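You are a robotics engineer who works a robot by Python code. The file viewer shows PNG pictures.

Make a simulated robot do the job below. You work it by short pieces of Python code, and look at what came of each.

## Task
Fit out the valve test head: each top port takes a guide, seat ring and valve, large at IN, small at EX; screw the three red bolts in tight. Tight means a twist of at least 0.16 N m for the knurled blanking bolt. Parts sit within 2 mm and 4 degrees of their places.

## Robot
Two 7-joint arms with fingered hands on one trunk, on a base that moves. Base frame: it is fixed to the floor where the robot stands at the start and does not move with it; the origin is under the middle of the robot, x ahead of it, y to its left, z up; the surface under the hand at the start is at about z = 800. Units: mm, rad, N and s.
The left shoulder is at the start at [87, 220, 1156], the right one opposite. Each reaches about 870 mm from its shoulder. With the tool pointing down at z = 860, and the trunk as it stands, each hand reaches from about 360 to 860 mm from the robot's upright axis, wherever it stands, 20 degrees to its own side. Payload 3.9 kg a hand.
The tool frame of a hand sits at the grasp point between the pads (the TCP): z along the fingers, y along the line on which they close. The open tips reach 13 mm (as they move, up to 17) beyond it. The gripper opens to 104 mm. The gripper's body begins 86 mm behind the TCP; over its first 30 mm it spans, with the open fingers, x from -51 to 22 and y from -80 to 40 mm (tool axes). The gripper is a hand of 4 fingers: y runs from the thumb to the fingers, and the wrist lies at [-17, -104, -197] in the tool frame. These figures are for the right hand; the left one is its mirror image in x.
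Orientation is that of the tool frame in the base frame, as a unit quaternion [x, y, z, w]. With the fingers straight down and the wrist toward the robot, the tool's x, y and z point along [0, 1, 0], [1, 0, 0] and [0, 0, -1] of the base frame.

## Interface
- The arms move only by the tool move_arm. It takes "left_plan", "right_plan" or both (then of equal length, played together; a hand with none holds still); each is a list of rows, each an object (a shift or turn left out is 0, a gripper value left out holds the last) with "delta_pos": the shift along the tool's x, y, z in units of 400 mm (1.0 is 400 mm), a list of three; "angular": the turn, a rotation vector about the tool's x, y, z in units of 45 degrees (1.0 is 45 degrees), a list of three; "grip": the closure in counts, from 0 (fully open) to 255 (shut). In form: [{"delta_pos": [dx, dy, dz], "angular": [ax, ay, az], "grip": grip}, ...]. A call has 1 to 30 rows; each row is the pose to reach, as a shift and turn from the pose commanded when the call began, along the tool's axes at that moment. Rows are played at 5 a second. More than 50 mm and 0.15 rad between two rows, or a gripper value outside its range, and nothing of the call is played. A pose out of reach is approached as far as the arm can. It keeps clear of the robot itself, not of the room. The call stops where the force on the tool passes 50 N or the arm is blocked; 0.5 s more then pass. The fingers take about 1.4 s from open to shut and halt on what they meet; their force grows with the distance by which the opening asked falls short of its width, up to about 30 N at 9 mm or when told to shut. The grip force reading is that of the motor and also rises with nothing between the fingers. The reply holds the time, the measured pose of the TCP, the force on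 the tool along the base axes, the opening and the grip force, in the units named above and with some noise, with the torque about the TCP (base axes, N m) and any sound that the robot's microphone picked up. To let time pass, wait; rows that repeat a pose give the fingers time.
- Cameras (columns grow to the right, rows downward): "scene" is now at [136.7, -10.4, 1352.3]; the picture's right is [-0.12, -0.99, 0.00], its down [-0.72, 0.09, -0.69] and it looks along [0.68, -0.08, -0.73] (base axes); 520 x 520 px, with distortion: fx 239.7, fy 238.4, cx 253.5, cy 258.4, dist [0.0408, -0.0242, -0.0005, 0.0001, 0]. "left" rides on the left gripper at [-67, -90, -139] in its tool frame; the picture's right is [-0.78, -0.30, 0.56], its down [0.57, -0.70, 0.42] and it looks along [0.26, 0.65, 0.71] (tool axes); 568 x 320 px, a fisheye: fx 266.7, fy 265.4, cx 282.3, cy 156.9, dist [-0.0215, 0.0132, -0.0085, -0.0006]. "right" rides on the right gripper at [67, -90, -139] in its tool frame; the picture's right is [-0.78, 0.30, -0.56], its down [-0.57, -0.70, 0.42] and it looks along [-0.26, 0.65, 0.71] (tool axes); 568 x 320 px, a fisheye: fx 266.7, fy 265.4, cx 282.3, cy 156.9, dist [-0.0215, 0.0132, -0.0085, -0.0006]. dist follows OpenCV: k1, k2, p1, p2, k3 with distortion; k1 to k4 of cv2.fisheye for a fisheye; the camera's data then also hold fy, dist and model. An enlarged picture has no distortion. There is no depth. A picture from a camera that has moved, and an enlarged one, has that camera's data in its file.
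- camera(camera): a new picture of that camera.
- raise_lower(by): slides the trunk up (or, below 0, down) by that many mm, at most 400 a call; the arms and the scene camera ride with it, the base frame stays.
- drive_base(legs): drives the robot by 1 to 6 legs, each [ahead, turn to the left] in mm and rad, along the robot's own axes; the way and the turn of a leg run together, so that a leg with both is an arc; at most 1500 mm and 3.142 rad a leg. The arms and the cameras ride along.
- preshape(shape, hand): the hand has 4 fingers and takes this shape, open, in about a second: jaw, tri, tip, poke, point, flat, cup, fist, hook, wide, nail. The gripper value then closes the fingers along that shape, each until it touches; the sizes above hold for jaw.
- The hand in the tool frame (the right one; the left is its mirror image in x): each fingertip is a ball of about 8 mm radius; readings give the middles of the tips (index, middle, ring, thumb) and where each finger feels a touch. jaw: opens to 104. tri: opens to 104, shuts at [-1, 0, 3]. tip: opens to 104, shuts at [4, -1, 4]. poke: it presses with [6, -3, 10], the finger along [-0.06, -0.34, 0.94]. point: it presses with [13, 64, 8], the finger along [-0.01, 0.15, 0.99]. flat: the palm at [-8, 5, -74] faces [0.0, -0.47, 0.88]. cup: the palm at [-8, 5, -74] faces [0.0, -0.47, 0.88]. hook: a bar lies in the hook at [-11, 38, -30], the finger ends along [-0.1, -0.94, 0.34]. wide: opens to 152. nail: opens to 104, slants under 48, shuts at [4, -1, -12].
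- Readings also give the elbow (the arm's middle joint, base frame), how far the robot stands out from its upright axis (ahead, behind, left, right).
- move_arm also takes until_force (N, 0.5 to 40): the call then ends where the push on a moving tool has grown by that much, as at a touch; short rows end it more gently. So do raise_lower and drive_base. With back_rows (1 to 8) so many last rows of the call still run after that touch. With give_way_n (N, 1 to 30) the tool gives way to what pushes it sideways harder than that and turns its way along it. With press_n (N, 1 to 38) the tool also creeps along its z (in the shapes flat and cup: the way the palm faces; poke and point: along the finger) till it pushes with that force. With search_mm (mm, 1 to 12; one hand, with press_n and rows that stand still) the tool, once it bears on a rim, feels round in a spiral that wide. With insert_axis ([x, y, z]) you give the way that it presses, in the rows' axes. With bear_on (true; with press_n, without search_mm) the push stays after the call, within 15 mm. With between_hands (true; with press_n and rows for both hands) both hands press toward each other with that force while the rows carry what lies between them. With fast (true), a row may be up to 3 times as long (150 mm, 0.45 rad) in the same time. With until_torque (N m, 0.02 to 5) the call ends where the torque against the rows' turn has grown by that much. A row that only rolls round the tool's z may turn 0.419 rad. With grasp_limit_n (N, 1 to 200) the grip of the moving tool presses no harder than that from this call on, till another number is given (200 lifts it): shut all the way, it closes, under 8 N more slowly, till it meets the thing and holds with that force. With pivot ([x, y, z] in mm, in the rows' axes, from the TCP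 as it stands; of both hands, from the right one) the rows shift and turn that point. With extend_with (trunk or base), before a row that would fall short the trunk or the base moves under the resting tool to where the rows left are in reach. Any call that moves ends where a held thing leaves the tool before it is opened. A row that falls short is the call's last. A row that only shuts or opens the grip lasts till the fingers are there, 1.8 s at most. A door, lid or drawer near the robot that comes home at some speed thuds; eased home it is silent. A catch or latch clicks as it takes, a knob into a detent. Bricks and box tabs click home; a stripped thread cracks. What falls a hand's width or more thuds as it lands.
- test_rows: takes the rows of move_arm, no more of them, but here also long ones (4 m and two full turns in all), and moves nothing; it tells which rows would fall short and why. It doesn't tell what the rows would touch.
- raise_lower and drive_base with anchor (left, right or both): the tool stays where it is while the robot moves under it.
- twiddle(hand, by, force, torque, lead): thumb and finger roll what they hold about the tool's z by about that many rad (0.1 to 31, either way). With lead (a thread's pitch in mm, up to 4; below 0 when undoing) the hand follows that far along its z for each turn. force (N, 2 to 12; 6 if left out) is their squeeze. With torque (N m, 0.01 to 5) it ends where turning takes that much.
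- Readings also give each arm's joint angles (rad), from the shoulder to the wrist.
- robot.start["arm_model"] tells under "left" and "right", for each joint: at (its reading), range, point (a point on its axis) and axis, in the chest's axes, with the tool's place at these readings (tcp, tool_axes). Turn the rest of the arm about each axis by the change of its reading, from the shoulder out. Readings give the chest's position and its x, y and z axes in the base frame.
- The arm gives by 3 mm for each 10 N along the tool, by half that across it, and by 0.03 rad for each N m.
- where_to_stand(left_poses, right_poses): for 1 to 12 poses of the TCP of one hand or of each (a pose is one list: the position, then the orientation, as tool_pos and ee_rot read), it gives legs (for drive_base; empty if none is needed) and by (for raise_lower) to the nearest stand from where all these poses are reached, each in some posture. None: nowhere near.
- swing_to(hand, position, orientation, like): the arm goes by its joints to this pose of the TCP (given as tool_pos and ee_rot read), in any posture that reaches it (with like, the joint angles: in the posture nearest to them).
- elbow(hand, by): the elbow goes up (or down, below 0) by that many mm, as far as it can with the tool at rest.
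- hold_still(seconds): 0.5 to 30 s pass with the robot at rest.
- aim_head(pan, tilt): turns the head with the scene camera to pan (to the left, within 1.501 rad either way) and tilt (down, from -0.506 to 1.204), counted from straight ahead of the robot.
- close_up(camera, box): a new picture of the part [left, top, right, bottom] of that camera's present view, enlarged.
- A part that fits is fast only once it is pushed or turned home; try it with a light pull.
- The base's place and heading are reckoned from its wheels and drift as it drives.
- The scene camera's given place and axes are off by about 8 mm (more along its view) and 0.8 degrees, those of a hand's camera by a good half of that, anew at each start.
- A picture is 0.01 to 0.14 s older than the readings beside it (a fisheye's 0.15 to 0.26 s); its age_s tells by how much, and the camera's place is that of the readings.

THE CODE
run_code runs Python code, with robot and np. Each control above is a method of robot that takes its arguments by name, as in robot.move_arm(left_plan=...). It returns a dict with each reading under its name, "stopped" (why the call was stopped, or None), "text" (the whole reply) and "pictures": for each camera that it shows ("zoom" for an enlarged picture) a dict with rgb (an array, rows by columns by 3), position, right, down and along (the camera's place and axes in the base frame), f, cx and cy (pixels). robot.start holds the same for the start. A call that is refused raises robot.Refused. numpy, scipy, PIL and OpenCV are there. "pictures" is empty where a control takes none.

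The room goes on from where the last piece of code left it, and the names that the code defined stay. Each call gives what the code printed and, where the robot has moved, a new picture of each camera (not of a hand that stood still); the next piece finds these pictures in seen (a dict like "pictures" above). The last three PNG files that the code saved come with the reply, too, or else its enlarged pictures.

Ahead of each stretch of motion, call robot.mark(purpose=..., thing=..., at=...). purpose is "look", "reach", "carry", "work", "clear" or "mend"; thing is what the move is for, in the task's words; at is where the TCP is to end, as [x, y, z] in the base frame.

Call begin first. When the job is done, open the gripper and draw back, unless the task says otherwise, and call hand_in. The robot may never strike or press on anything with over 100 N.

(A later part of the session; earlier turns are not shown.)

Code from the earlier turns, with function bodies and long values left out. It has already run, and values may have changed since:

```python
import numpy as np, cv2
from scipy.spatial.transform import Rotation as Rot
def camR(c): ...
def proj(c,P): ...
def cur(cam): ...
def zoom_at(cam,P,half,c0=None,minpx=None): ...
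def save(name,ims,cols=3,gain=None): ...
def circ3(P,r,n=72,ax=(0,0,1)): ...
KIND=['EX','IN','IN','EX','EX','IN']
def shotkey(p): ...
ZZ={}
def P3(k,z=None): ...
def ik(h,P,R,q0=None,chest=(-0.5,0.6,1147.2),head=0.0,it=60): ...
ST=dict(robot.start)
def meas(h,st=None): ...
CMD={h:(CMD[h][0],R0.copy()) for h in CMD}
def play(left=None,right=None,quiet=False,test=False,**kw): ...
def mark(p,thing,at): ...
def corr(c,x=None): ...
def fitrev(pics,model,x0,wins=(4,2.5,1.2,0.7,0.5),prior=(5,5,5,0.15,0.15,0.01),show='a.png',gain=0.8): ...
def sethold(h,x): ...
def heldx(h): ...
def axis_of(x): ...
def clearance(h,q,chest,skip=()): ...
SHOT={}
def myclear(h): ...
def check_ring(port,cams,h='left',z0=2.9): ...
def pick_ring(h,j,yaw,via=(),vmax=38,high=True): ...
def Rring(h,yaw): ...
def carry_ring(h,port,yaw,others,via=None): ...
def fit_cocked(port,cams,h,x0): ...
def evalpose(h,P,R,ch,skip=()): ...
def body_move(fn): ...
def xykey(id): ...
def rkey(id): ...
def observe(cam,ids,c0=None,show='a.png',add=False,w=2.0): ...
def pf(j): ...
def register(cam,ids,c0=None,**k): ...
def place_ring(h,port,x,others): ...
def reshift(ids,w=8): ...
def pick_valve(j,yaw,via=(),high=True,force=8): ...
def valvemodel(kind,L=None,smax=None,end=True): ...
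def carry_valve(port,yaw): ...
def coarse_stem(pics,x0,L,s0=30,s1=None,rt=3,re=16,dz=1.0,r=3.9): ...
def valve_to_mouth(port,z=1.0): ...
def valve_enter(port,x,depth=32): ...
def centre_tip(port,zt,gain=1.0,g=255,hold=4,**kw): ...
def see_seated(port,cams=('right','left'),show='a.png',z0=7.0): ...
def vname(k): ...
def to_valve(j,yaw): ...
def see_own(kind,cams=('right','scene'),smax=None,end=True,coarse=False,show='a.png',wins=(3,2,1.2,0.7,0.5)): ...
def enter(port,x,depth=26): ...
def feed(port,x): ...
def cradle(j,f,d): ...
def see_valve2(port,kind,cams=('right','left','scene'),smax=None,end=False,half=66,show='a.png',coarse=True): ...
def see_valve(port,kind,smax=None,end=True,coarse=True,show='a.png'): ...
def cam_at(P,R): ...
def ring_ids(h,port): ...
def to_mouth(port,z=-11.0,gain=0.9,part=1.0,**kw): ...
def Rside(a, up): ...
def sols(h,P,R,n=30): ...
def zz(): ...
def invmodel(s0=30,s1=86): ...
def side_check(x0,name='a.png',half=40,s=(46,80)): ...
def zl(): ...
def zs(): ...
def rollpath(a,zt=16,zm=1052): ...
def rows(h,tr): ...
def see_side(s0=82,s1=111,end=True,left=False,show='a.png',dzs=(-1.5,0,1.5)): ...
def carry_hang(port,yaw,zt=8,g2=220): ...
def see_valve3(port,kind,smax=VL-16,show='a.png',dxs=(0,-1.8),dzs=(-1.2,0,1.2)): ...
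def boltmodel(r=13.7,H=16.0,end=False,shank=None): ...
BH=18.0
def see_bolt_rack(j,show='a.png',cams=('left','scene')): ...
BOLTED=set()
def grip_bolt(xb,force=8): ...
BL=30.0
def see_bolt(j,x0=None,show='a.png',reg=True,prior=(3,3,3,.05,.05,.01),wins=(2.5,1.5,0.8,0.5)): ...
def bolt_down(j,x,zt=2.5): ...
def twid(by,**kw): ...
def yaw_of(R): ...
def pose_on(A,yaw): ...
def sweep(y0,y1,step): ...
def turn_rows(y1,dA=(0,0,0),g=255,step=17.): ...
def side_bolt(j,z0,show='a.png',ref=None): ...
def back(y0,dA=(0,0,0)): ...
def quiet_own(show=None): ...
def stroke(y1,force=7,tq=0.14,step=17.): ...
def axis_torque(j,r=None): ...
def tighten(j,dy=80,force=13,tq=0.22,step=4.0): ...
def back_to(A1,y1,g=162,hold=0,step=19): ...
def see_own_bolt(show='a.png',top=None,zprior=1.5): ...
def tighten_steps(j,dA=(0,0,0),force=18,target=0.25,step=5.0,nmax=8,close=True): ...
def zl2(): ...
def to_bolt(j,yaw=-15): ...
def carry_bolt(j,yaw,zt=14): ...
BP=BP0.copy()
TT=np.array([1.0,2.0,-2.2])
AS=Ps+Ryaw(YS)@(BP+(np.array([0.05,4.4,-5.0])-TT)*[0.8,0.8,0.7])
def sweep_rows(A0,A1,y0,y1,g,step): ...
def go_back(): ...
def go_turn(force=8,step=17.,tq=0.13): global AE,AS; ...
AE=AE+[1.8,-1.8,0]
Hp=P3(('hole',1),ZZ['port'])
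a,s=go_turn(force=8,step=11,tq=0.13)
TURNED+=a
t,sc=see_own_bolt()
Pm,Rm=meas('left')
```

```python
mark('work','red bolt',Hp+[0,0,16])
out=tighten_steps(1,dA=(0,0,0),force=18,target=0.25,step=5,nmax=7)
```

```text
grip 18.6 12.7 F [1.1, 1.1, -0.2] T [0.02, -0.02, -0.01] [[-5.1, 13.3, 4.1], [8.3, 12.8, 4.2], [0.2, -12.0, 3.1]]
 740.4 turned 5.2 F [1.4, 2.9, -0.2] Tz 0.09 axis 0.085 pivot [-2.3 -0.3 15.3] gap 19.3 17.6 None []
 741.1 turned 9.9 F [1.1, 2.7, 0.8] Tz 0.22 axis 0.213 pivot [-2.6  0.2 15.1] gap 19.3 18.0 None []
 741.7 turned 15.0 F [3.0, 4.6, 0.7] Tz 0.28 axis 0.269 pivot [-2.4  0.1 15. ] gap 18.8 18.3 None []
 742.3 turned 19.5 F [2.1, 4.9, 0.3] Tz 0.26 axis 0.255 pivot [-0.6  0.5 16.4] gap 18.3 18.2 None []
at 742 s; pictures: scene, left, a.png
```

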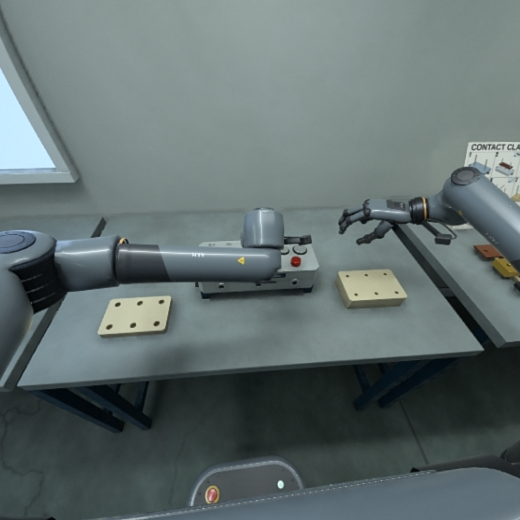

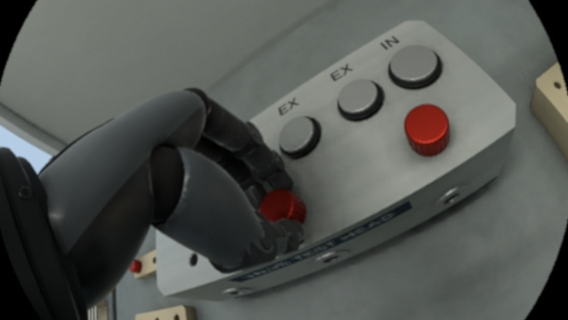

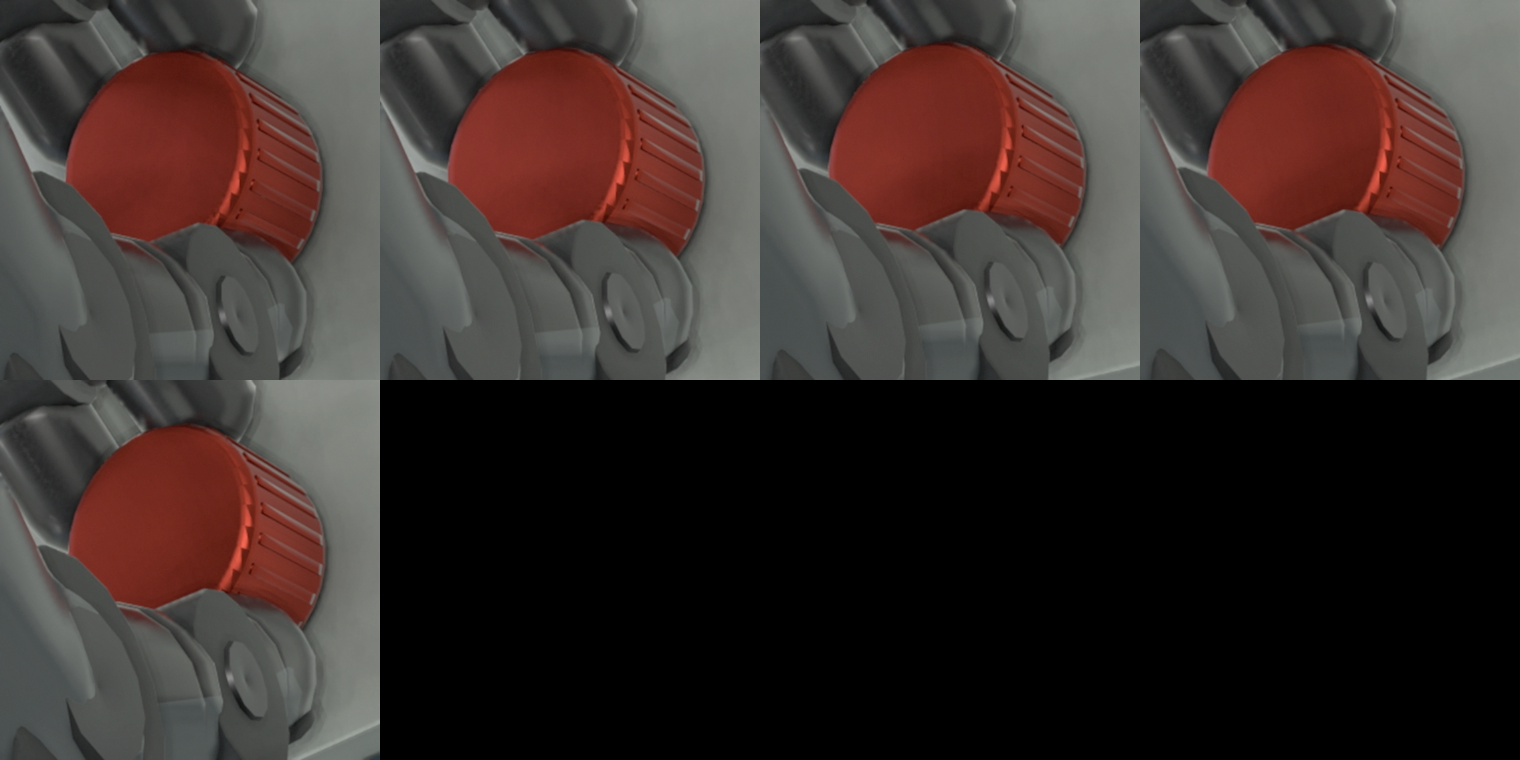

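```python
BOLTED.add(1)
xb=to_bolt(0)
```

```text
18 (99, 'j7', 'head') [ 1.03  1.22 -1.39  1.53  1.2  -0.54  0.5 ]
[left t=748.5] pos [685.2 319.9 859. ] err [ 3.671 -1.873  0.3  ] rot [-0.16  0.02 -0.11] F [-0.4, 0.2, 0.1] T [0.03, -0.04, 0.02] gap 42.1 gf 0.1 stop: None
[1.033, 1.216, -1.374, 1.527, 1.223, -0.553, 0.473] (49, 'hand', 'bolts') [[-8.8, 28.5, 3.4], [11.6, 28.8, 4.2], [30.4, -7.3, -55.0], [0.3, -30.2, 4.0]]
bolt [680.371 322.18  837.082] d [ 0.35  -0.567 -0.018] ['30/48'] in tool [ 0.953 -5.254 21.918]
at 749 s; pictures: scene, left, a.png
```

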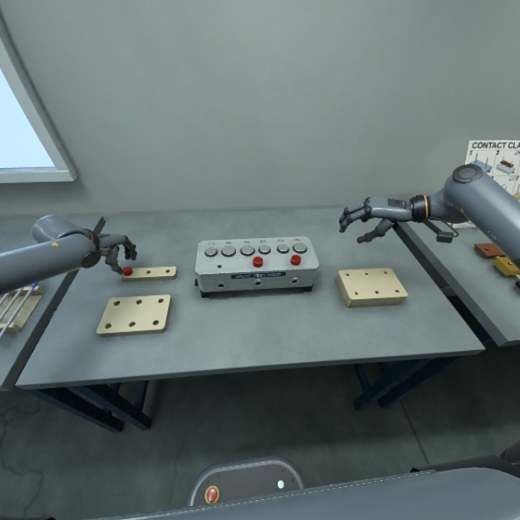

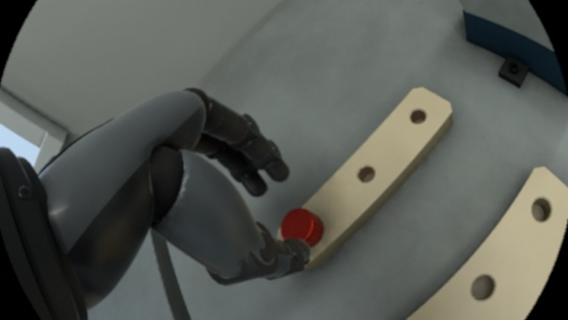

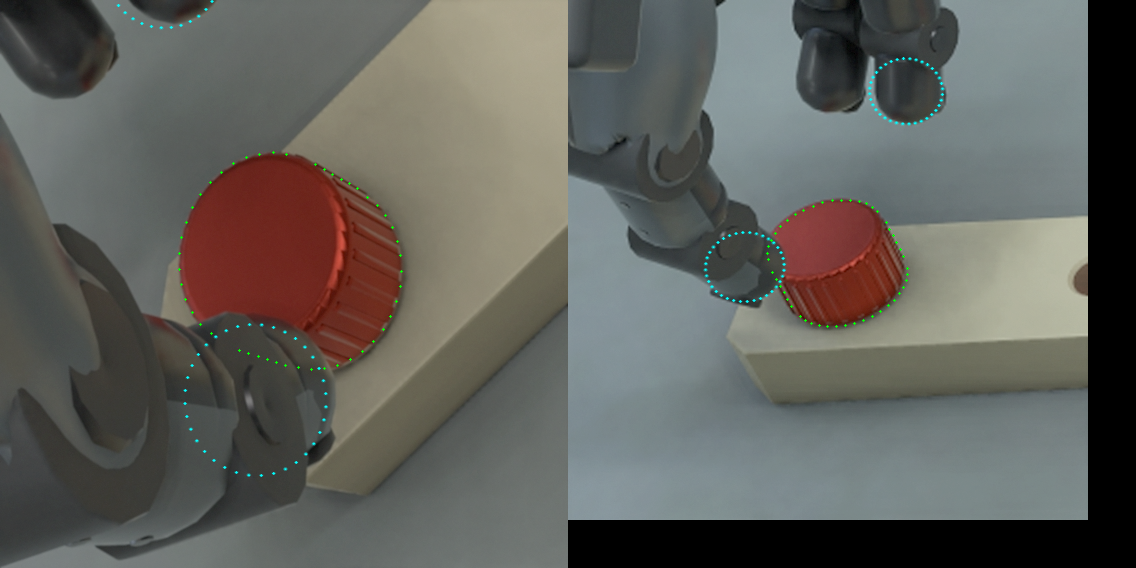

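```python
grip_bolt(xb)
t,sc=see_own_bolt()
```

```text
[left t=750.3] pos [681.1 320.6 833. ] err [ 3.787 -2.087 -0.582] rot [-0.16  0.02 -0.11] F [-0.2, -0.2, 0.7] T [0.0, 0.02, 0.04] gap 39.5 gf 0.1 stop: None
off [ 0.088 -2.013 -0.882] [[-9.0, 26.9, 4.0], [10.6, 27.6, 4.0], [30.4, -7.3, -55.0], [0.3, -28.0, 2.6]]
[left t=752.4] pos [678.2 321.7 833. ] err [ 1.847 -1.29  -1.112] rot [-0.16  0.02 -0.11] F [-0.4, 0.5, -0.5] T [0.01, -0.04, -0.01] gap 21.1 gf 5.8 stop: None
in tool [ 1.026  1.973 -4.082] [[-7.5, 18.1, 3.3], [11.3, 16.2, 3.7], [30.1, -7.2, -61.8], [-0.6, -19.7, 2.8]] [[-4.7, 12.9, 2.5], [7.3, 11.7, 3.9], None, [-1.4, -12.6, 3.4]]
 own: top in tool [ 1.365  2.094 -4.771] n 23 top above block -82.38537656185929
at 752 s; pictures: scene, left, a.png
```

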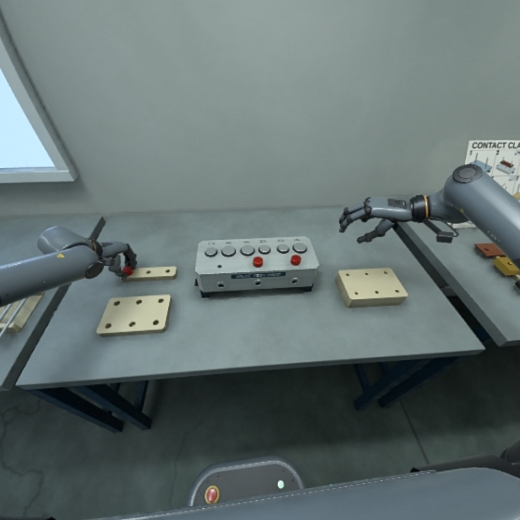

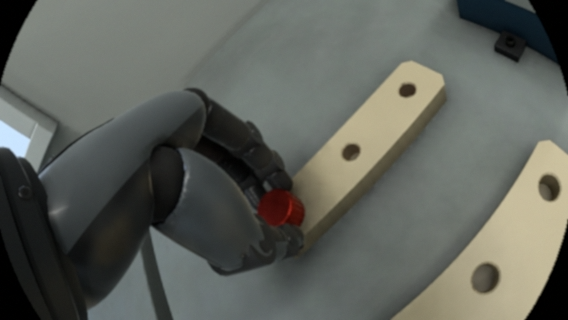

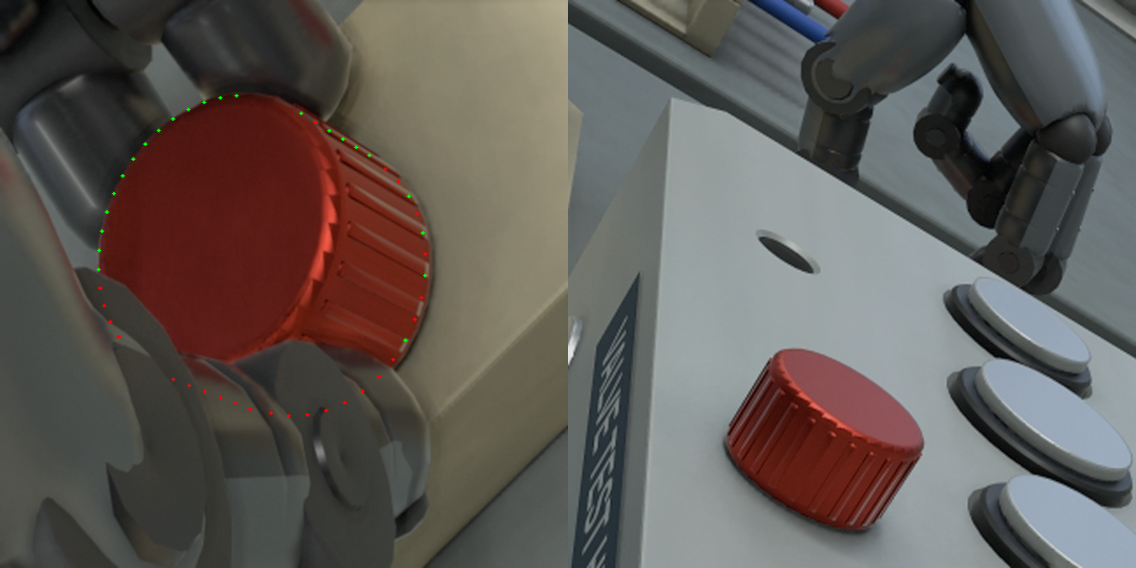

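```python
carry_bolt(0,26)
x=see_bolt(0,reg='own')
```

```text
19 (45, 'hand', 'rack') [ 1.33  0.73 -1.4   1.9   0.81 -1.62  1.93]
[left t=757.1] pos [589.6  26.4 957.6] err [-0.89  -1.707  0.147] rot [-0.13  0.22 -0.42] F [-0.8, 0.2, 0.0] T [-0.03, -0.01, 0.02] gap 21.1 gf 6.0 stop: None
[[-7.5, 18.0, 4.4], [11.3, 16.2, 3.7], [29.9, -4.9, -63.9], [-0.3, -18.7, 2.5]] [[-5.2, 13.9, 4.0], [6.8, 11.7, 3.6], None, [-1.3, -13.2, 3.1]]
left no features
 bolt top-hole [ 1.534 -2.821 42.591] slope [-0.028  0.047] ['23/48', '37/48'] tip-hole [ 0.695 -1.411 12.636] in tool [ 0.6    0.832 -5.144]
at 757 s; pictures: scene, left, a.png
```

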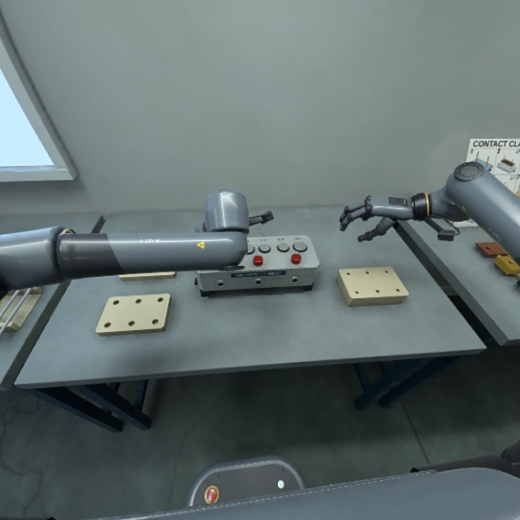

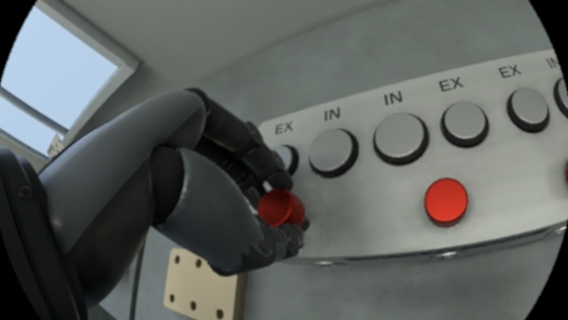

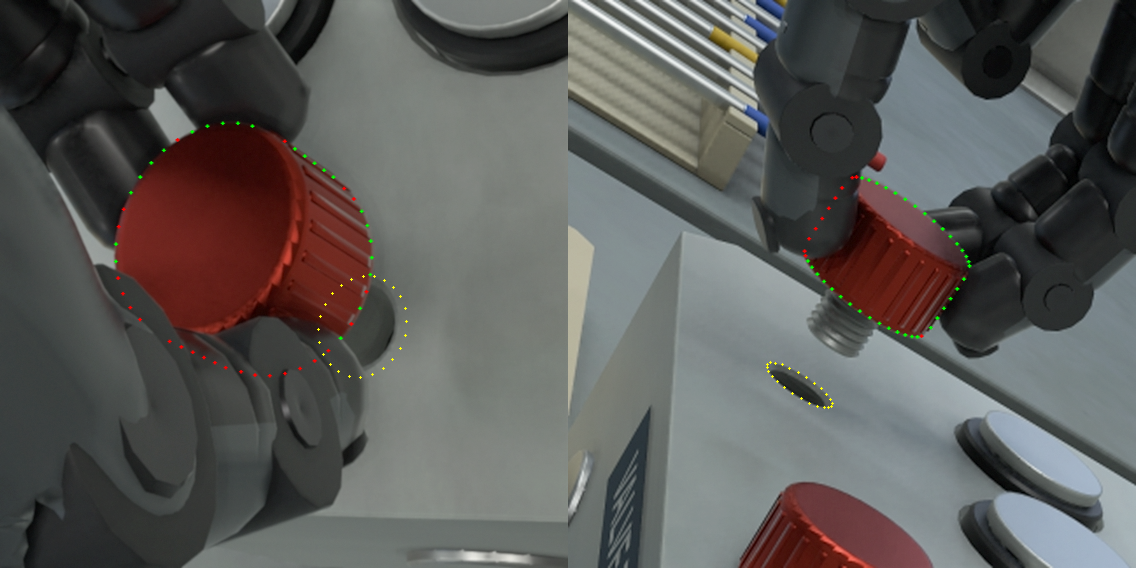

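```python
def reg_valves(cam,ps,k=None,show=None):
    k=k or cur(cam); SHOT.pop(shotkey(k),None); c=corr(k); A=np.eye(3)*0.05; b=np.zeros(3); ims=[]
    for p in ps:
        Pp=P3(('port',p),ZZ['port'])+[0,0,6.75]; pic=zoom_at(cam,Pp,28,k); SHOT.pop(shotkey(pic),None)
        xv,sd,stats,im=fitrev([pic],valvemodel(KIND[p])[:2],np.r_[Pp,0,0,0],wins=(3,1.5,0.8,0.4),prior=(2,2,2,.002,.002,.01),show=None); ims+=im
        r=xv[:3]-c['position']; r/=np.linalg.norm(r); Q=np.eye(3)-np.outer(r,r); n=int(stats[0].split('/')[0])
        print(p,stats,(xv[:3]-Pp).round(2),'perp',(Q@(Pp-c['position'])).round(2))
        if n>=20: A+=Q; b+=Q@(Pp-c['position'])
    t=np.linalg.solve(A,b); print(cam,'camera shift',t.round(2))
    if show: save(show,[cv2.resize(i,(380,380)) for i in ims],4)
    return k,t
kl,tl=reg_valves('left',(1,2,3),show='b.png')
```

```text
1 ['33/36'] [-0.52  0.3   2.03] perp [-0.36 -0.91 -0.63]
2 ['35/36'] [0.2  1.26 0.78] perp [-0.43 -1.3  -0.4 ]
3 ['36/36'] [0.61 1.34 0.21] perp [-0.65 -1.32 -0.13]
left camera shift [-0.73 -1.26  0.03]
at 757 s; pictures: b.png
```

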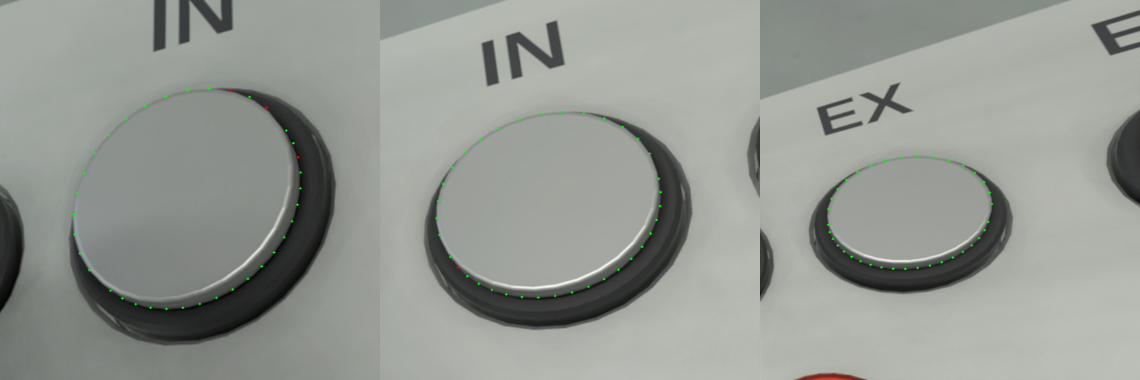

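```python
def see_bolt2(j,x0=None,show='a.png',ps=(1,2,3),prior=(3,3,3,.05,.05,.01),wins=(2.5,1.5,0.8,0.5),regr=True):
    x0=heldx('left') if x0 is None else x0
    kl,tl=reg_valves('left',ps); SHOT[shotkey(kl)]=np.r_[0,0,0,camR(kl).T@tl]
    kr=cur('right')
    if regr: kr=register('right',[('hole',j)],c0=kr,verbose=False)
    else:
        kr,tr_=reg_valves('right',(0,1,2),kr); SHOT[shotkey(kr)]=np.r_[0,0,0,camR(kr).T@tr_]
    pp=[zoom_at('left',x0[:3]+[0,0,-16],34,kl),zoom_at('right',x0[:3]+[0,0,-16],34,kr)]
    for p,k in zip(pp,(kl,kr)):
        if shotkey(p)!=shotkey(k): print('key differs'); SHOT[shotkey(p)]=SHOT.get(shotkey(k),0)
    x,sd,stats,ims=fitrev(pp,boltmodel(13.5,BH),x0,wins=wins,prior=prior,show=None)
    Hp=P3(('hole',j),ZZ['port'])
    for p,im in zip(pp,ims):
        for uv in proj(corr(p),circ3(Hp,7.0,24)): cv2.circle(im,(int(round(uv[0])),int(round(uv[1]))),1,(255,255,0),-1)
        for uv in proj(corr(p),circ3(x[:3]+axis_of(x)*BL,5.5,24)): cv2.circle(im,(int(round(uv[0])),int(round(uv[1]))),1,(0,255,255),-1)
    save(show,ims)
    print(' bolt top-hole',x[:3]-Hp,'slope',x[3:5],stats,'tip-hole',x[:3]+axis_of(x)*BL-Hp,'in tool',CMD['left'][1].T@(x[:3]-meas('left')[0])); return x
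x=see_bolt2(0,x)
```

```text
1 ['32/36'] [-0.52  0.31  2.02] perp [-0.36 -0.92 -0.63]
2 ['34/36'] [0.21 1.26 0.76] perp [-0.43 -1.3  -0.4 ]
3 ['36/36'] [0.6  1.36 0.23] perp [-0.66 -1.34 -0.13]
left camera shift [-0.74 -1.27  0.04]
 bolt top-hole [ 0.726 -4.202 42.969] slope [-0.034  0.046] ['22/48', '35/48'] tip-hole [-0.281 -2.828 13.017] in tool [-0.287 -0.499 -5.522]
at 757 s; pictures: a.png
```

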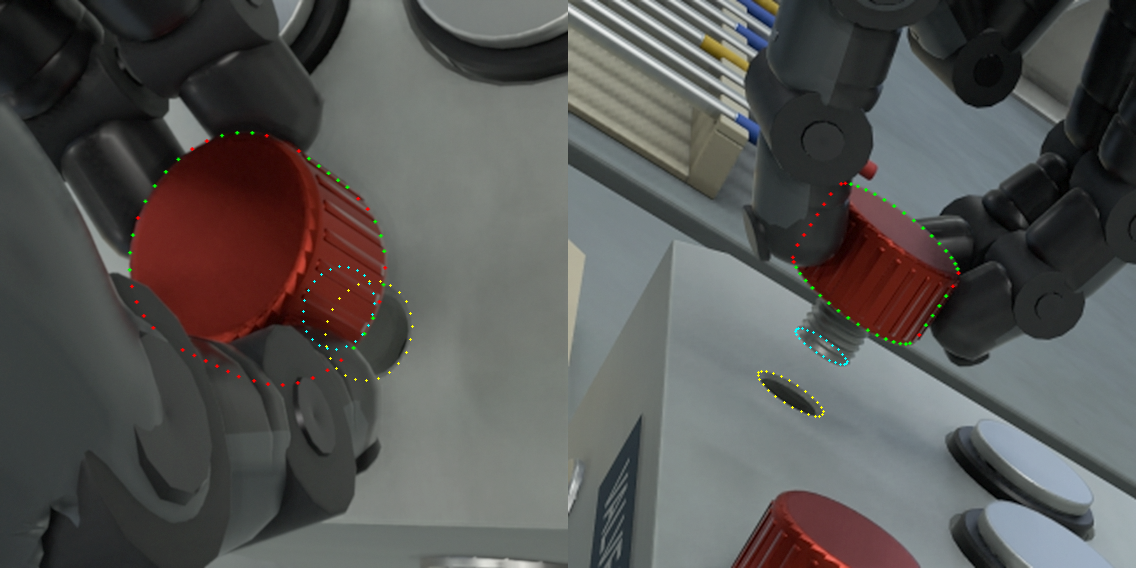

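```python
x[3:5]*=0.7
sethold('left',x); bolt_down(0,x,zt=3)
x=see_bolt2(0,regr=False)
```

```text
held {'top': array([-0.287, -0.499, -5.522]), 'ax': array([ 0.039, -0.007,  0.999])}
[left t=758.8] pos [591.1  29.3 948. ] err [ 0.625 -1.236  0.54 ] rot [-0.13  0.22 -0.42] F [0.5, 0.7, -0.4] T [-0.02, 0.01, -0.01] gap 21.1 gf 5.5 stop: None
1 ['14/36'] [ 0.33  0.21 -0.88] perp [0.15 0.11 0.15]
2 ['35/36'] [-1.01 -0.53  0.8 ] perp [0.34 0.44 0.26]
3 ['34/36'] [-0.73 -0.49  0.52] perp [0.35 0.63 0.07]
left camera shift [ 0.5   0.51 -0.1 ]
0 ['25/36'] [-0.99  0.24 -0.04] perp [ 0.97 -0.3   0.06]
1 ['25/36'] [-0.57  0.14 -0.17] perp [ 0.57 -0.14  0.18]
2 ['29/36'] [-0.42  0.2  -0.02] perp [ 0.43 -0.17  0.01]
right camera shift [ 0.74  0.06 -0.01]
 bolt top-hole [ 3.031 -1.119 33.096] slope [-0.037  0.044] ['22/48', '37/48'] tip-hole [1.935 0.195 3.145] in tool [-0.475  0.304 -5.249]
at 759 s; pictures: scene, left, a.png
```

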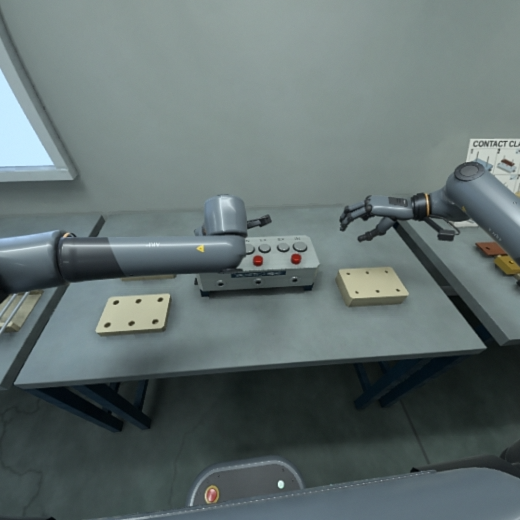

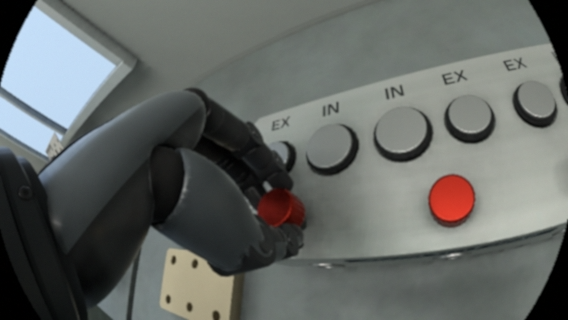

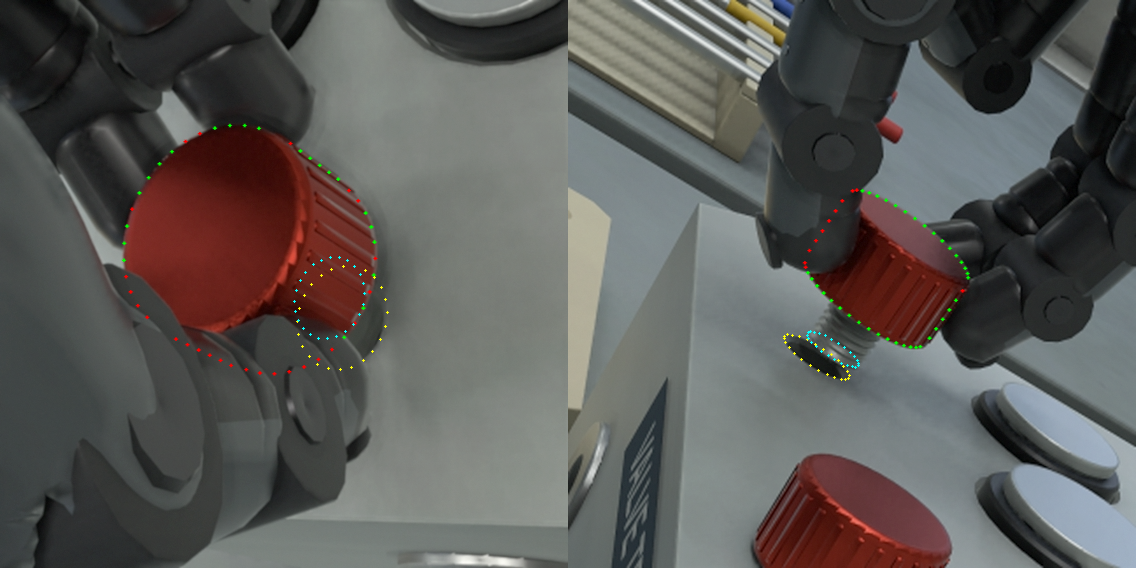

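```python
Hp=P3(('hole',0),ZZ['port']); P,R=CMD['left']; Pm=meas('left')[0]
a=axis_of(x); tip=x[:3]+a*BL; w=np.cross(a,[0,0,-1.])*0.8; Rc=Rot.from_rotvec(w).as_matrix()
d=Hp+[0,0,1.3]-tip; d[:2]*=0.9
P1=P+d+(Rc@(Pm-tip)-(Pm-tip)); R1=Rc@R; print(np.degrees(w),P1-P)
sethold('left',x)
tr=[(P+(P1-P)*s,Rot.from_rotvec(w*s).as_matrix()@R,255) for s in (0.5,1,1,1,1)]
play(left=tr)
x=see_bolt2(0,regr=False)
```

```text
[-2.008 -1.675 -0.   ] [-2.464  0.691 -1.817]
held {'top': array([-0.475,  0.304, -5.249]), 'ax': array([ 0.055, -0.014,  0.998])}
[left t=759.9] pos [586.9  30.7 946. ] err [-1.111 -0.527  0.356] rot [-0.27  0.4  -0.02] F [-0.5, 0.7, 0.0] T [-0.01, -0.02, 0.01] gap 21.1 gf 5.4 stop: None
1 ['26/36'] [-0.3  -0.33  2.92] perp [-1.06 -0.49 -0.93]
2 ['36/36'] [0.76 0.65 1.92] perp [-1.39 -0.71 -0.98]
3 ['36/36'] [1.23 0.7  1.4 ] perp [-1.57 -0.57 -0.9 ]
left camera shift [-1.37 -0.62 -0.84]
0 ['24/36'] [-1.15  0.35  0.01] perp [ 1.14 -0.37 -0.  ]
1 ['26/36'] [-0.73  0.3  -0.11] perp [ 0.75 -0.24  0.09]
2 ['29/36'] [-0.56  0.51  0.01] perp [ 0.65 -0.3  -0.09]
right camera shift [ 0.9  -0.1  -0.07]
 bolt top-hole [ 0.518 -0.409 31.29 ] slope [-0.012  0.01 ] ['22/48', '32/48'] tip-hole [ 0.154 -0.113  1.294] in tool [-2.074  1.576 -5.339]
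at 760 s; pictures: scene, a.png
```

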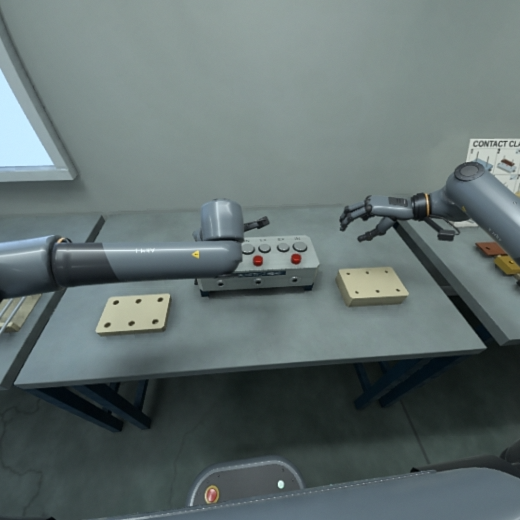

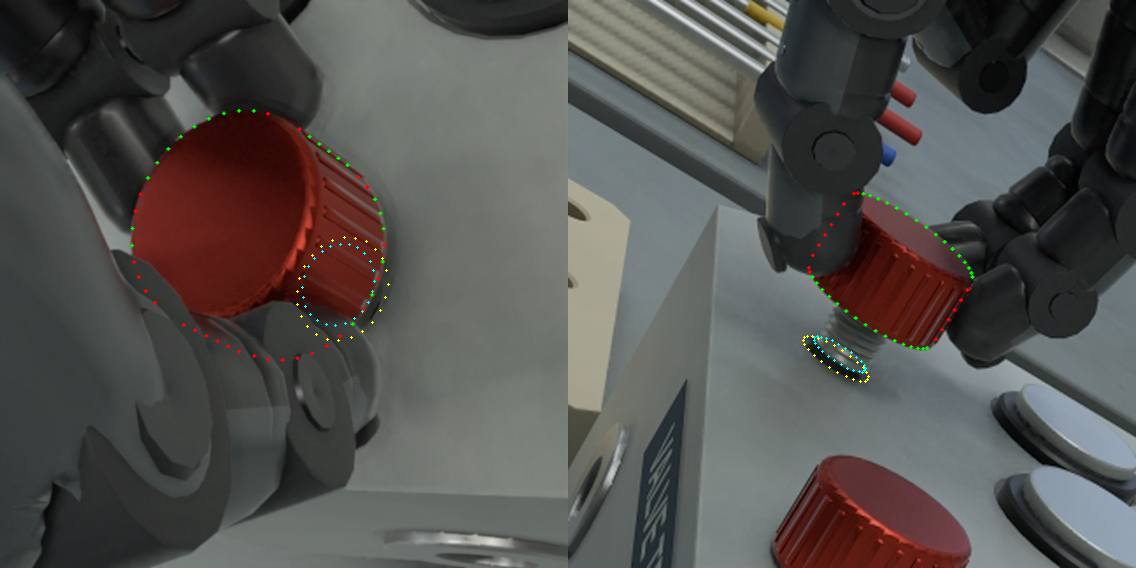

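```python
sethold('left',x); P,R=CMD['left']; KEEP=(P.copy(),R.copy())
mark('carry','red bolt',Hp+[0,0,22])
tr=[(P+[0,0,-z],R,255) for z in (1,2,3,4,4.8,5.5,6.0,6.0,6.0)]
r=play(left=tr,until_force=3)
x=see_bolt2(0,regr=False); print(CMD['left'][0]-KEEP[0])
```

```text
held {'top': array([-2.074,  1.576, -5.339]), 'ax': array([ 0.058, -0.017,  0.998])}
[left t=761.9] pos [587.1  30.3 941. ] err [-0.911 -0.927  1.356] rot [-0.24  0.24 -0.02] F [-0.9, 0.6, 0.2] T [0.04, 0.01, -0.01] gap 21.5 gf 5.6 stop: None
1 ['26/36'] [-0.69 -0.45  2.63] perp [-0.71 -0.39 -0.68]
2 ['36/36'] [0.54 0.63 1.41] perp [-1.01 -0.67 -0.75]
3 ['36/36'] [0.81 0.68 1.03] perp [-1.1  -0.56 -0.61]
left camera shift [-1.05 -0.57 -0.49]
0 ['26/36'] [-1.    0.26 -0.07] perp [ 0.98 -0.3   0.08]
1 ['24/36'] [-0.75  0.05 -0.17] perp [ 0.7  -0.18  0.21]
2 ['29/36'] [-0.49  0.29 -0.07] perp [ 0.53 -0.2   0.03]
right camera shift [ 0.8  -0.01  0.03]
 bolt top-hole [-0.081  0.014 25.104] slope [-0.003  0.029] ['20/48', '32/48'] tip-hole [-0.17   0.874 -4.883] in tool [-0.933  1.207 -4.207]
[ 0.  0. -6.]
at 762 s; pictures: scene, left, a.png
```

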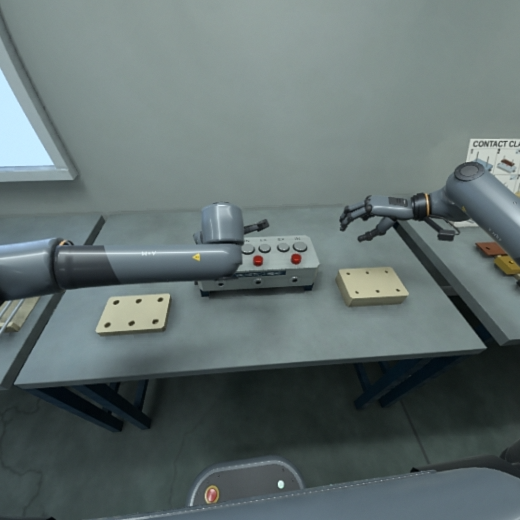

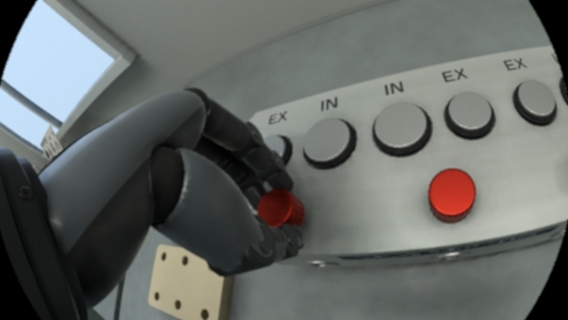

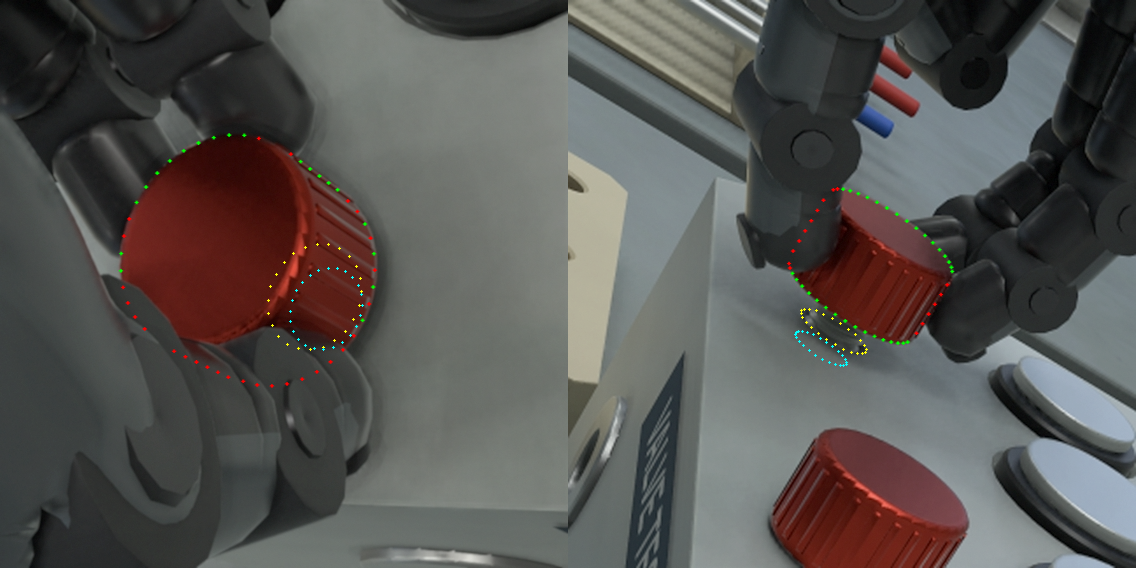

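```python
sethold('left',x); P,R=CMD['left']; KEEP=(P.copy(),R.copy())
tr=[(P+[0,0,-z],R,255) for z in (0.6,1.2,1.8,2.4,2.4,2.4)]
r=play(left=tr,until_force=2.5)
x=see_bolt2(0,regr=False); print(CMD['left'][0]-KEEP[0], r['text'][:600])
```

```text
held {'top': array([-0.933,  1.207, -4.207]), 'ax': array([ 0.071, -0.001,  0.997])}
[left t=763.4] pos [587.2  30.6 940.8] err [0. 0. 0.] rot [0. 0. 0.] F [0.1, 0.1, 0.7] T [0.01, 0.03, -0.01] gap 21.2 gf 7.2 stop: stopped in row 5 (left hand): the force on the tool changed by as much as was asked; the commanded pose now lies on the row's line, as far along as the tool got
1 ['26/36'] [-0.77 -0.39  2.55] perp [-0.61 -0.43 -0.62]
2 ['36/36'] [0.42 0.67 1.44] perp [-0.94 -0.71 -0.71]
3 ['36/36'] [0.69 0.73 1.15] perp [-1.08 -0.58 -0.59]
left camera shift [-0.97 -0.61 -0.48]
0 ['27/36'] [-1.17  0.32  0.07] perp [ 1.15 -0.39 -0.05]
1 ['23/36'] [-0.78  0.25 -0.08] perp [ 0.78 -0.25  0.09]
2 ['30/36'] [-0.6   0.42  0.05] perp [ 0.65 -0.3  -0.1 ]
right camera shift [ 0.93 -0.09 -0.1 ]
 bolt top-hole [-0.077  0.068 25.074] slope [-0.     0.029] ['21/48', '32/48'] tip-hole [-0.085  0.937 -4.914] in tool [-1.127  0.99  -4.374]
[-0.811 -0.627  1.156] clock: 763.4
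left_tool_pos: [587.2, 30.6, 940.8]
left_ee_rot: [0.53, 0.848, -0.01, 0.021]
left_ft_force: [0.1, 0.1, 0.7]
left_wrist_torque: [0.01, 0.03, -0.01]
left_finger_gap: 21.2
left_finger_force: 7.2
left_shape: tri
left_fingertips: [[-7.5, 18.0, 4.4], [10.8, 15.5, 3.7], [29.9, -4.9, -63.9], [0.2, -20.2, 2.1]]
left_touch: [[-5.2, 14.0, 4.6], [8.1, 11.3, 3.9], -, [-1.7, -13.0, 2.6]]
left_joint angles: [1.292, 0.757, -1.417, 1.93, 0.759, -1.58, 1.965]
left_elbow: [358.1, 336.8, 1169.9]
right_tool_pos: [608.2, -333.1, 991.4]
right_ee_rot: [0.218, 0.945, 0.236, 0.053]
right_ft_force: [0.1, -0
at 763 s; pictures: scene, a.png
```

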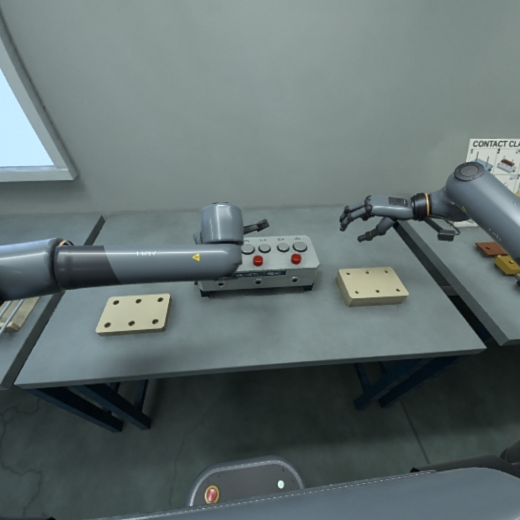

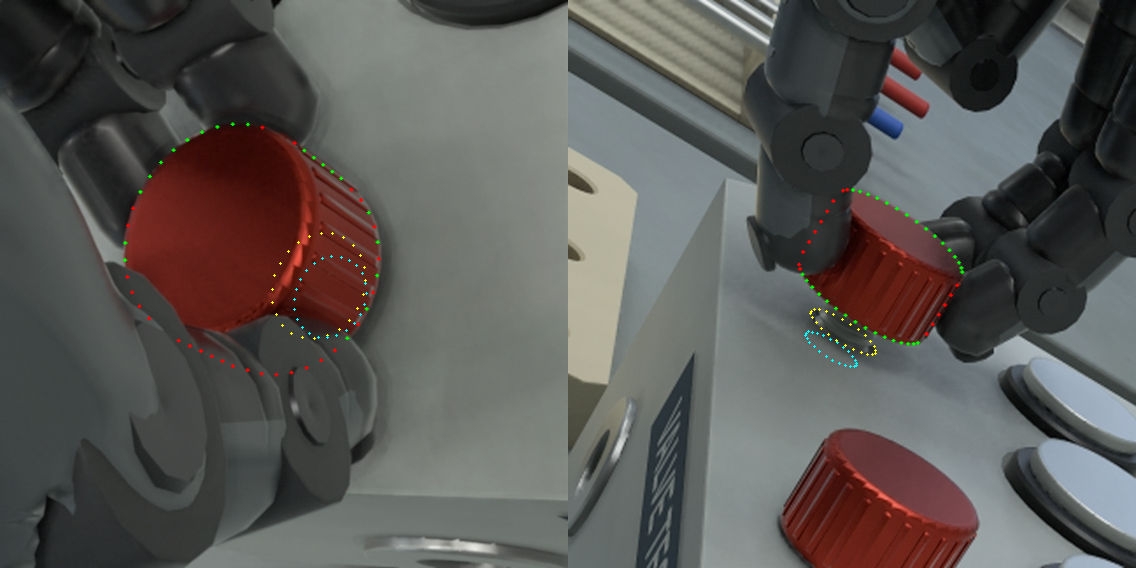

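```python
P,R=CMD['left']; y0=yaw_of(R); A=P+R@BP; print(y0,A-Hp)
def first_rows(dy,dA,step=8.2):
    tr=[]
    for s in sweep(0,dy,step):
        Rk=Rot.from_euler('z',dy*s,degrees=True).as_matrix()@R; tr.append((A+np.array(dA)*s-Rk@BP,Rk,255))
    return tr
ch=np.array(ST['chest position'])
for ye in (-115,-125,-135):
    tr=first_rows(ye-y0,(0.5,-0.4,-1.2)); q=np.array(ST['left_joint angles']); cl=[]
    for w in tr: q,e_=ik('left',w[0],w[1],q,chest=ch); cl.append(clearance('left',q,ch,skip=('hand',)))
    print(ye,len(tr),min(cl),q.round(2),play(left=tr,test=True)[:200])
print([a['range'] for a in robot.start['arm_model']['left']['joints']] if isinstance(robot.start['arm_model']['left'],dict) and 'joints' in robot.start['arm_model']['left'] else robot.start['arm_model']['left'])
```

```text
25.99624698355626 [-1.089  1.992 20.594]
-115 19 (91, 'j7', 'head') [ 1.35  0.7  -1.22  1.28  2.13 -1.35 -1.24] every row is in reach
left fingertips at the last pose, as now bent (base frame): [[573.0, 20.0, 935.0], [591.0, 15.0, 934.0], [620.0, 24.0, 1001.0], [596.0, 51.0, 936.0]]
-125 20 (91, 'j7', 'head') [ 1.37  0.62 -1.21  1.16  2.13 -1.48 -1.41] every row is in reach
left fingertips at the last pose, as now bent (base frame): [[571.0, 23.0, 935.0], [588.0, 14.0, 934.0], [618.0, 18.0, 1001.0], [600.0, 49.0, 936.0]]
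-135 21 (91, 'j7', 'head') [ 1.4   0.53 -1.21  1.04  2.13 -1.61 -1.57] every row is in reach
left fingertips at the last pose, as now bent (base frame): [[570.0, 26.0, 935.0], [586.0, 15.0, 934.0], [616.0, 13.0, 1001.0], [603.0, 47.0, 936.0]]
{'at': [0.96377, 0.9917, -0.44593, 2.08096, 0.99658, -1.78006, 0.93777], 'range': [[-1.15192, 2.96706], [-0.40143, 2.56563], [-2.56563, 2.56563], [0.03491, 2.51327], [-2.86234, 2.86234], [-2.00713, 2.00713], [-3.00197, 3.00197]], 'point': [[69.8, 153.6, 0.1], [86.7, 220.5, 8.5], [141.6, 284.6, -11.5], [291.7, 419.6, -44.6], [355.7, 345.7, 12.2], [473.5, 199.4, 161.2], [506.6, 199.4, 117.3]], 'axis': [[0.0001, -0.9553, -0.2955], [0.5702, -0.2427, 0.7848], [-0.6327, -0.7392, 0.2311], [0.2268, -0.4621, -0.8573], [-0.3372, 0.7886, -0.5143], [-0.6439, -0.5917, -0.485], [-0.6018, 0.0002, 0.7987]], 'slides': [False, False, False, False, False, False, False], 'tcp': [577.9, 182.5, -35.3], 'tool_axes': [[-0.0001, 1.0, -0.0002], [1.0, 0.0001, -0.0001], [-0.0001, -0.0002, -1.0]]}
at 763 s; pictures: scene
```

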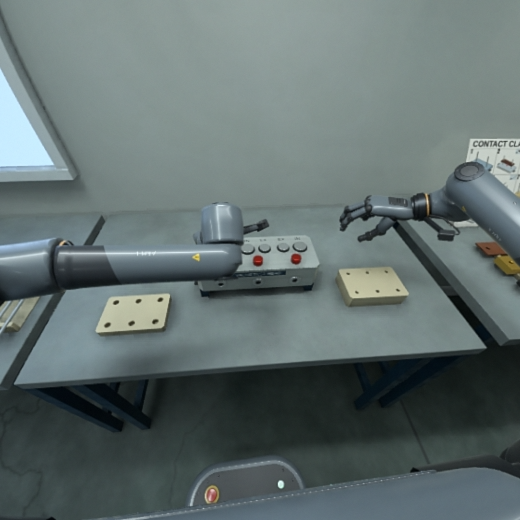

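```python
YS,YE=26,-122
mark('work','red bolt',Hp+[0,0,20])
tr=first_rows(YE-y0,(0.8,-0.7,-1.3))
r=play(left=tr,until_torque=0.12); TURNED=y0-yaw_of(meas('left')[1]); print(TURNED,np.round(ST['left_joint angles'],2))
t,sc=see_own_bolt(); Pm,Rm=meas('left'); print('pivot meas',Pm+Rm@BP-Hp,'cmd',CMD['left'][0]+CMD['left'][1]@BP-Hp,'world off',Rm@(t-TT))
```

```text
[left t=767.7] pos [587.6  31.  938.3] err [-0.08  -1.842 -1.2  ] rot [-0.68  0.08 -0.28] F [3.4, -3.8, 0.6] T [-0.05, -0.01, 0.05] gap 21.2 gf 7.6 stop: None
148.2775455570512 [ 1.34  0.64 -1.18  1.19  2.12 -1.45 -1.36]
 own: top in tool [ 0.024  2.138 -3.951] n 23 top above block 22.127553422441565
pivot meas [-0.376 -0.554 18.11 ] cmd [-0.289  1.292 19.294] world off [-0.822  0.39   1.792]
at 768 s; pictures: scene, left, a.png
```

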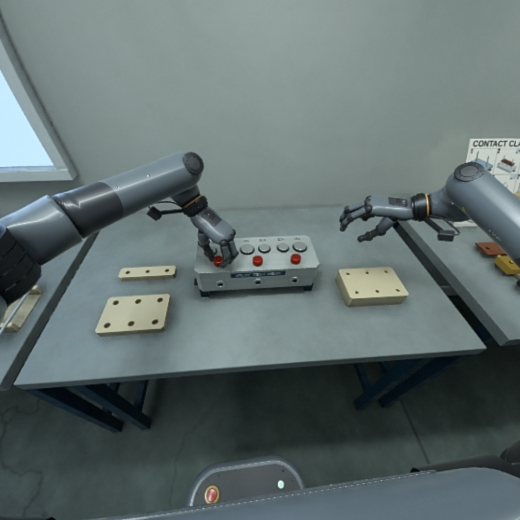

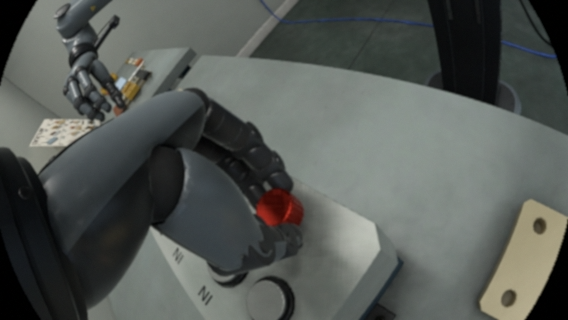

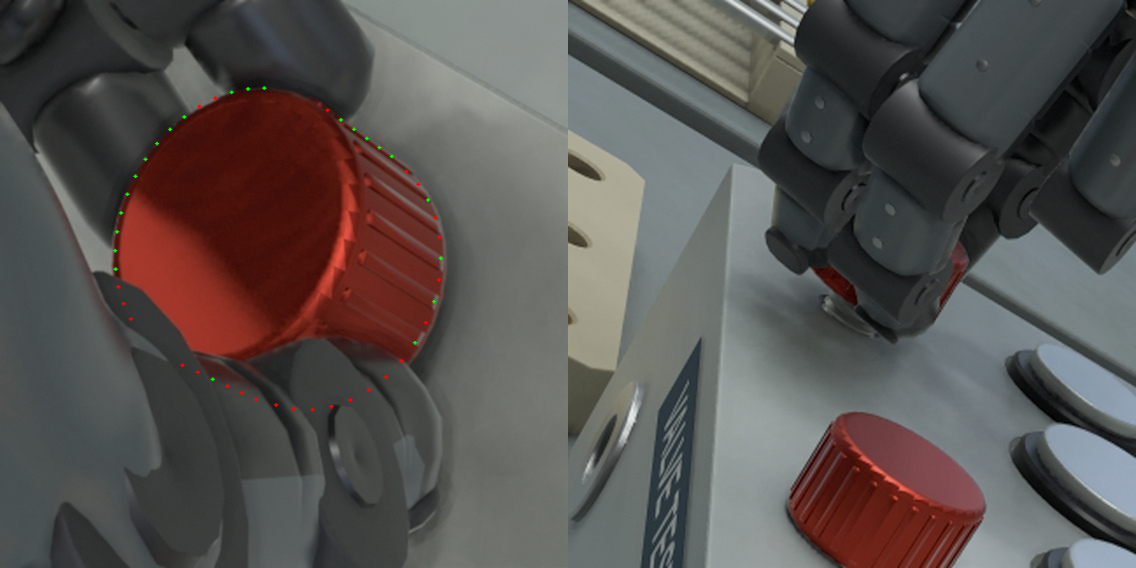

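```python
AS=Hp+[-1.0,1.8,21.6]; AE=Hp+[0.6,0.3,21.6]
back_to(AS,YS,g=164)
z=side_bolt(0,24.3,show='b.png'); t,sc=see_own_bolt(); Pm,Rm=meas('left'); print('pivot meas',Pm+Rm@BP-Hp,'world off',Rm@(t-TT))
```

```text
side: refs [[0.76, 0.55], [0.85, 0.34]] lateral 0.13 top above block 24.52 n 47
 own: top in tool [ 0.932  2.918 -3.558] n 38 top above block 24.814265399644114
pivot meas [-0.785  1.192 21.248] world off [0.849 0.339 1.362]
at 772 s; pictures: scene, left, b.png, a.png
```

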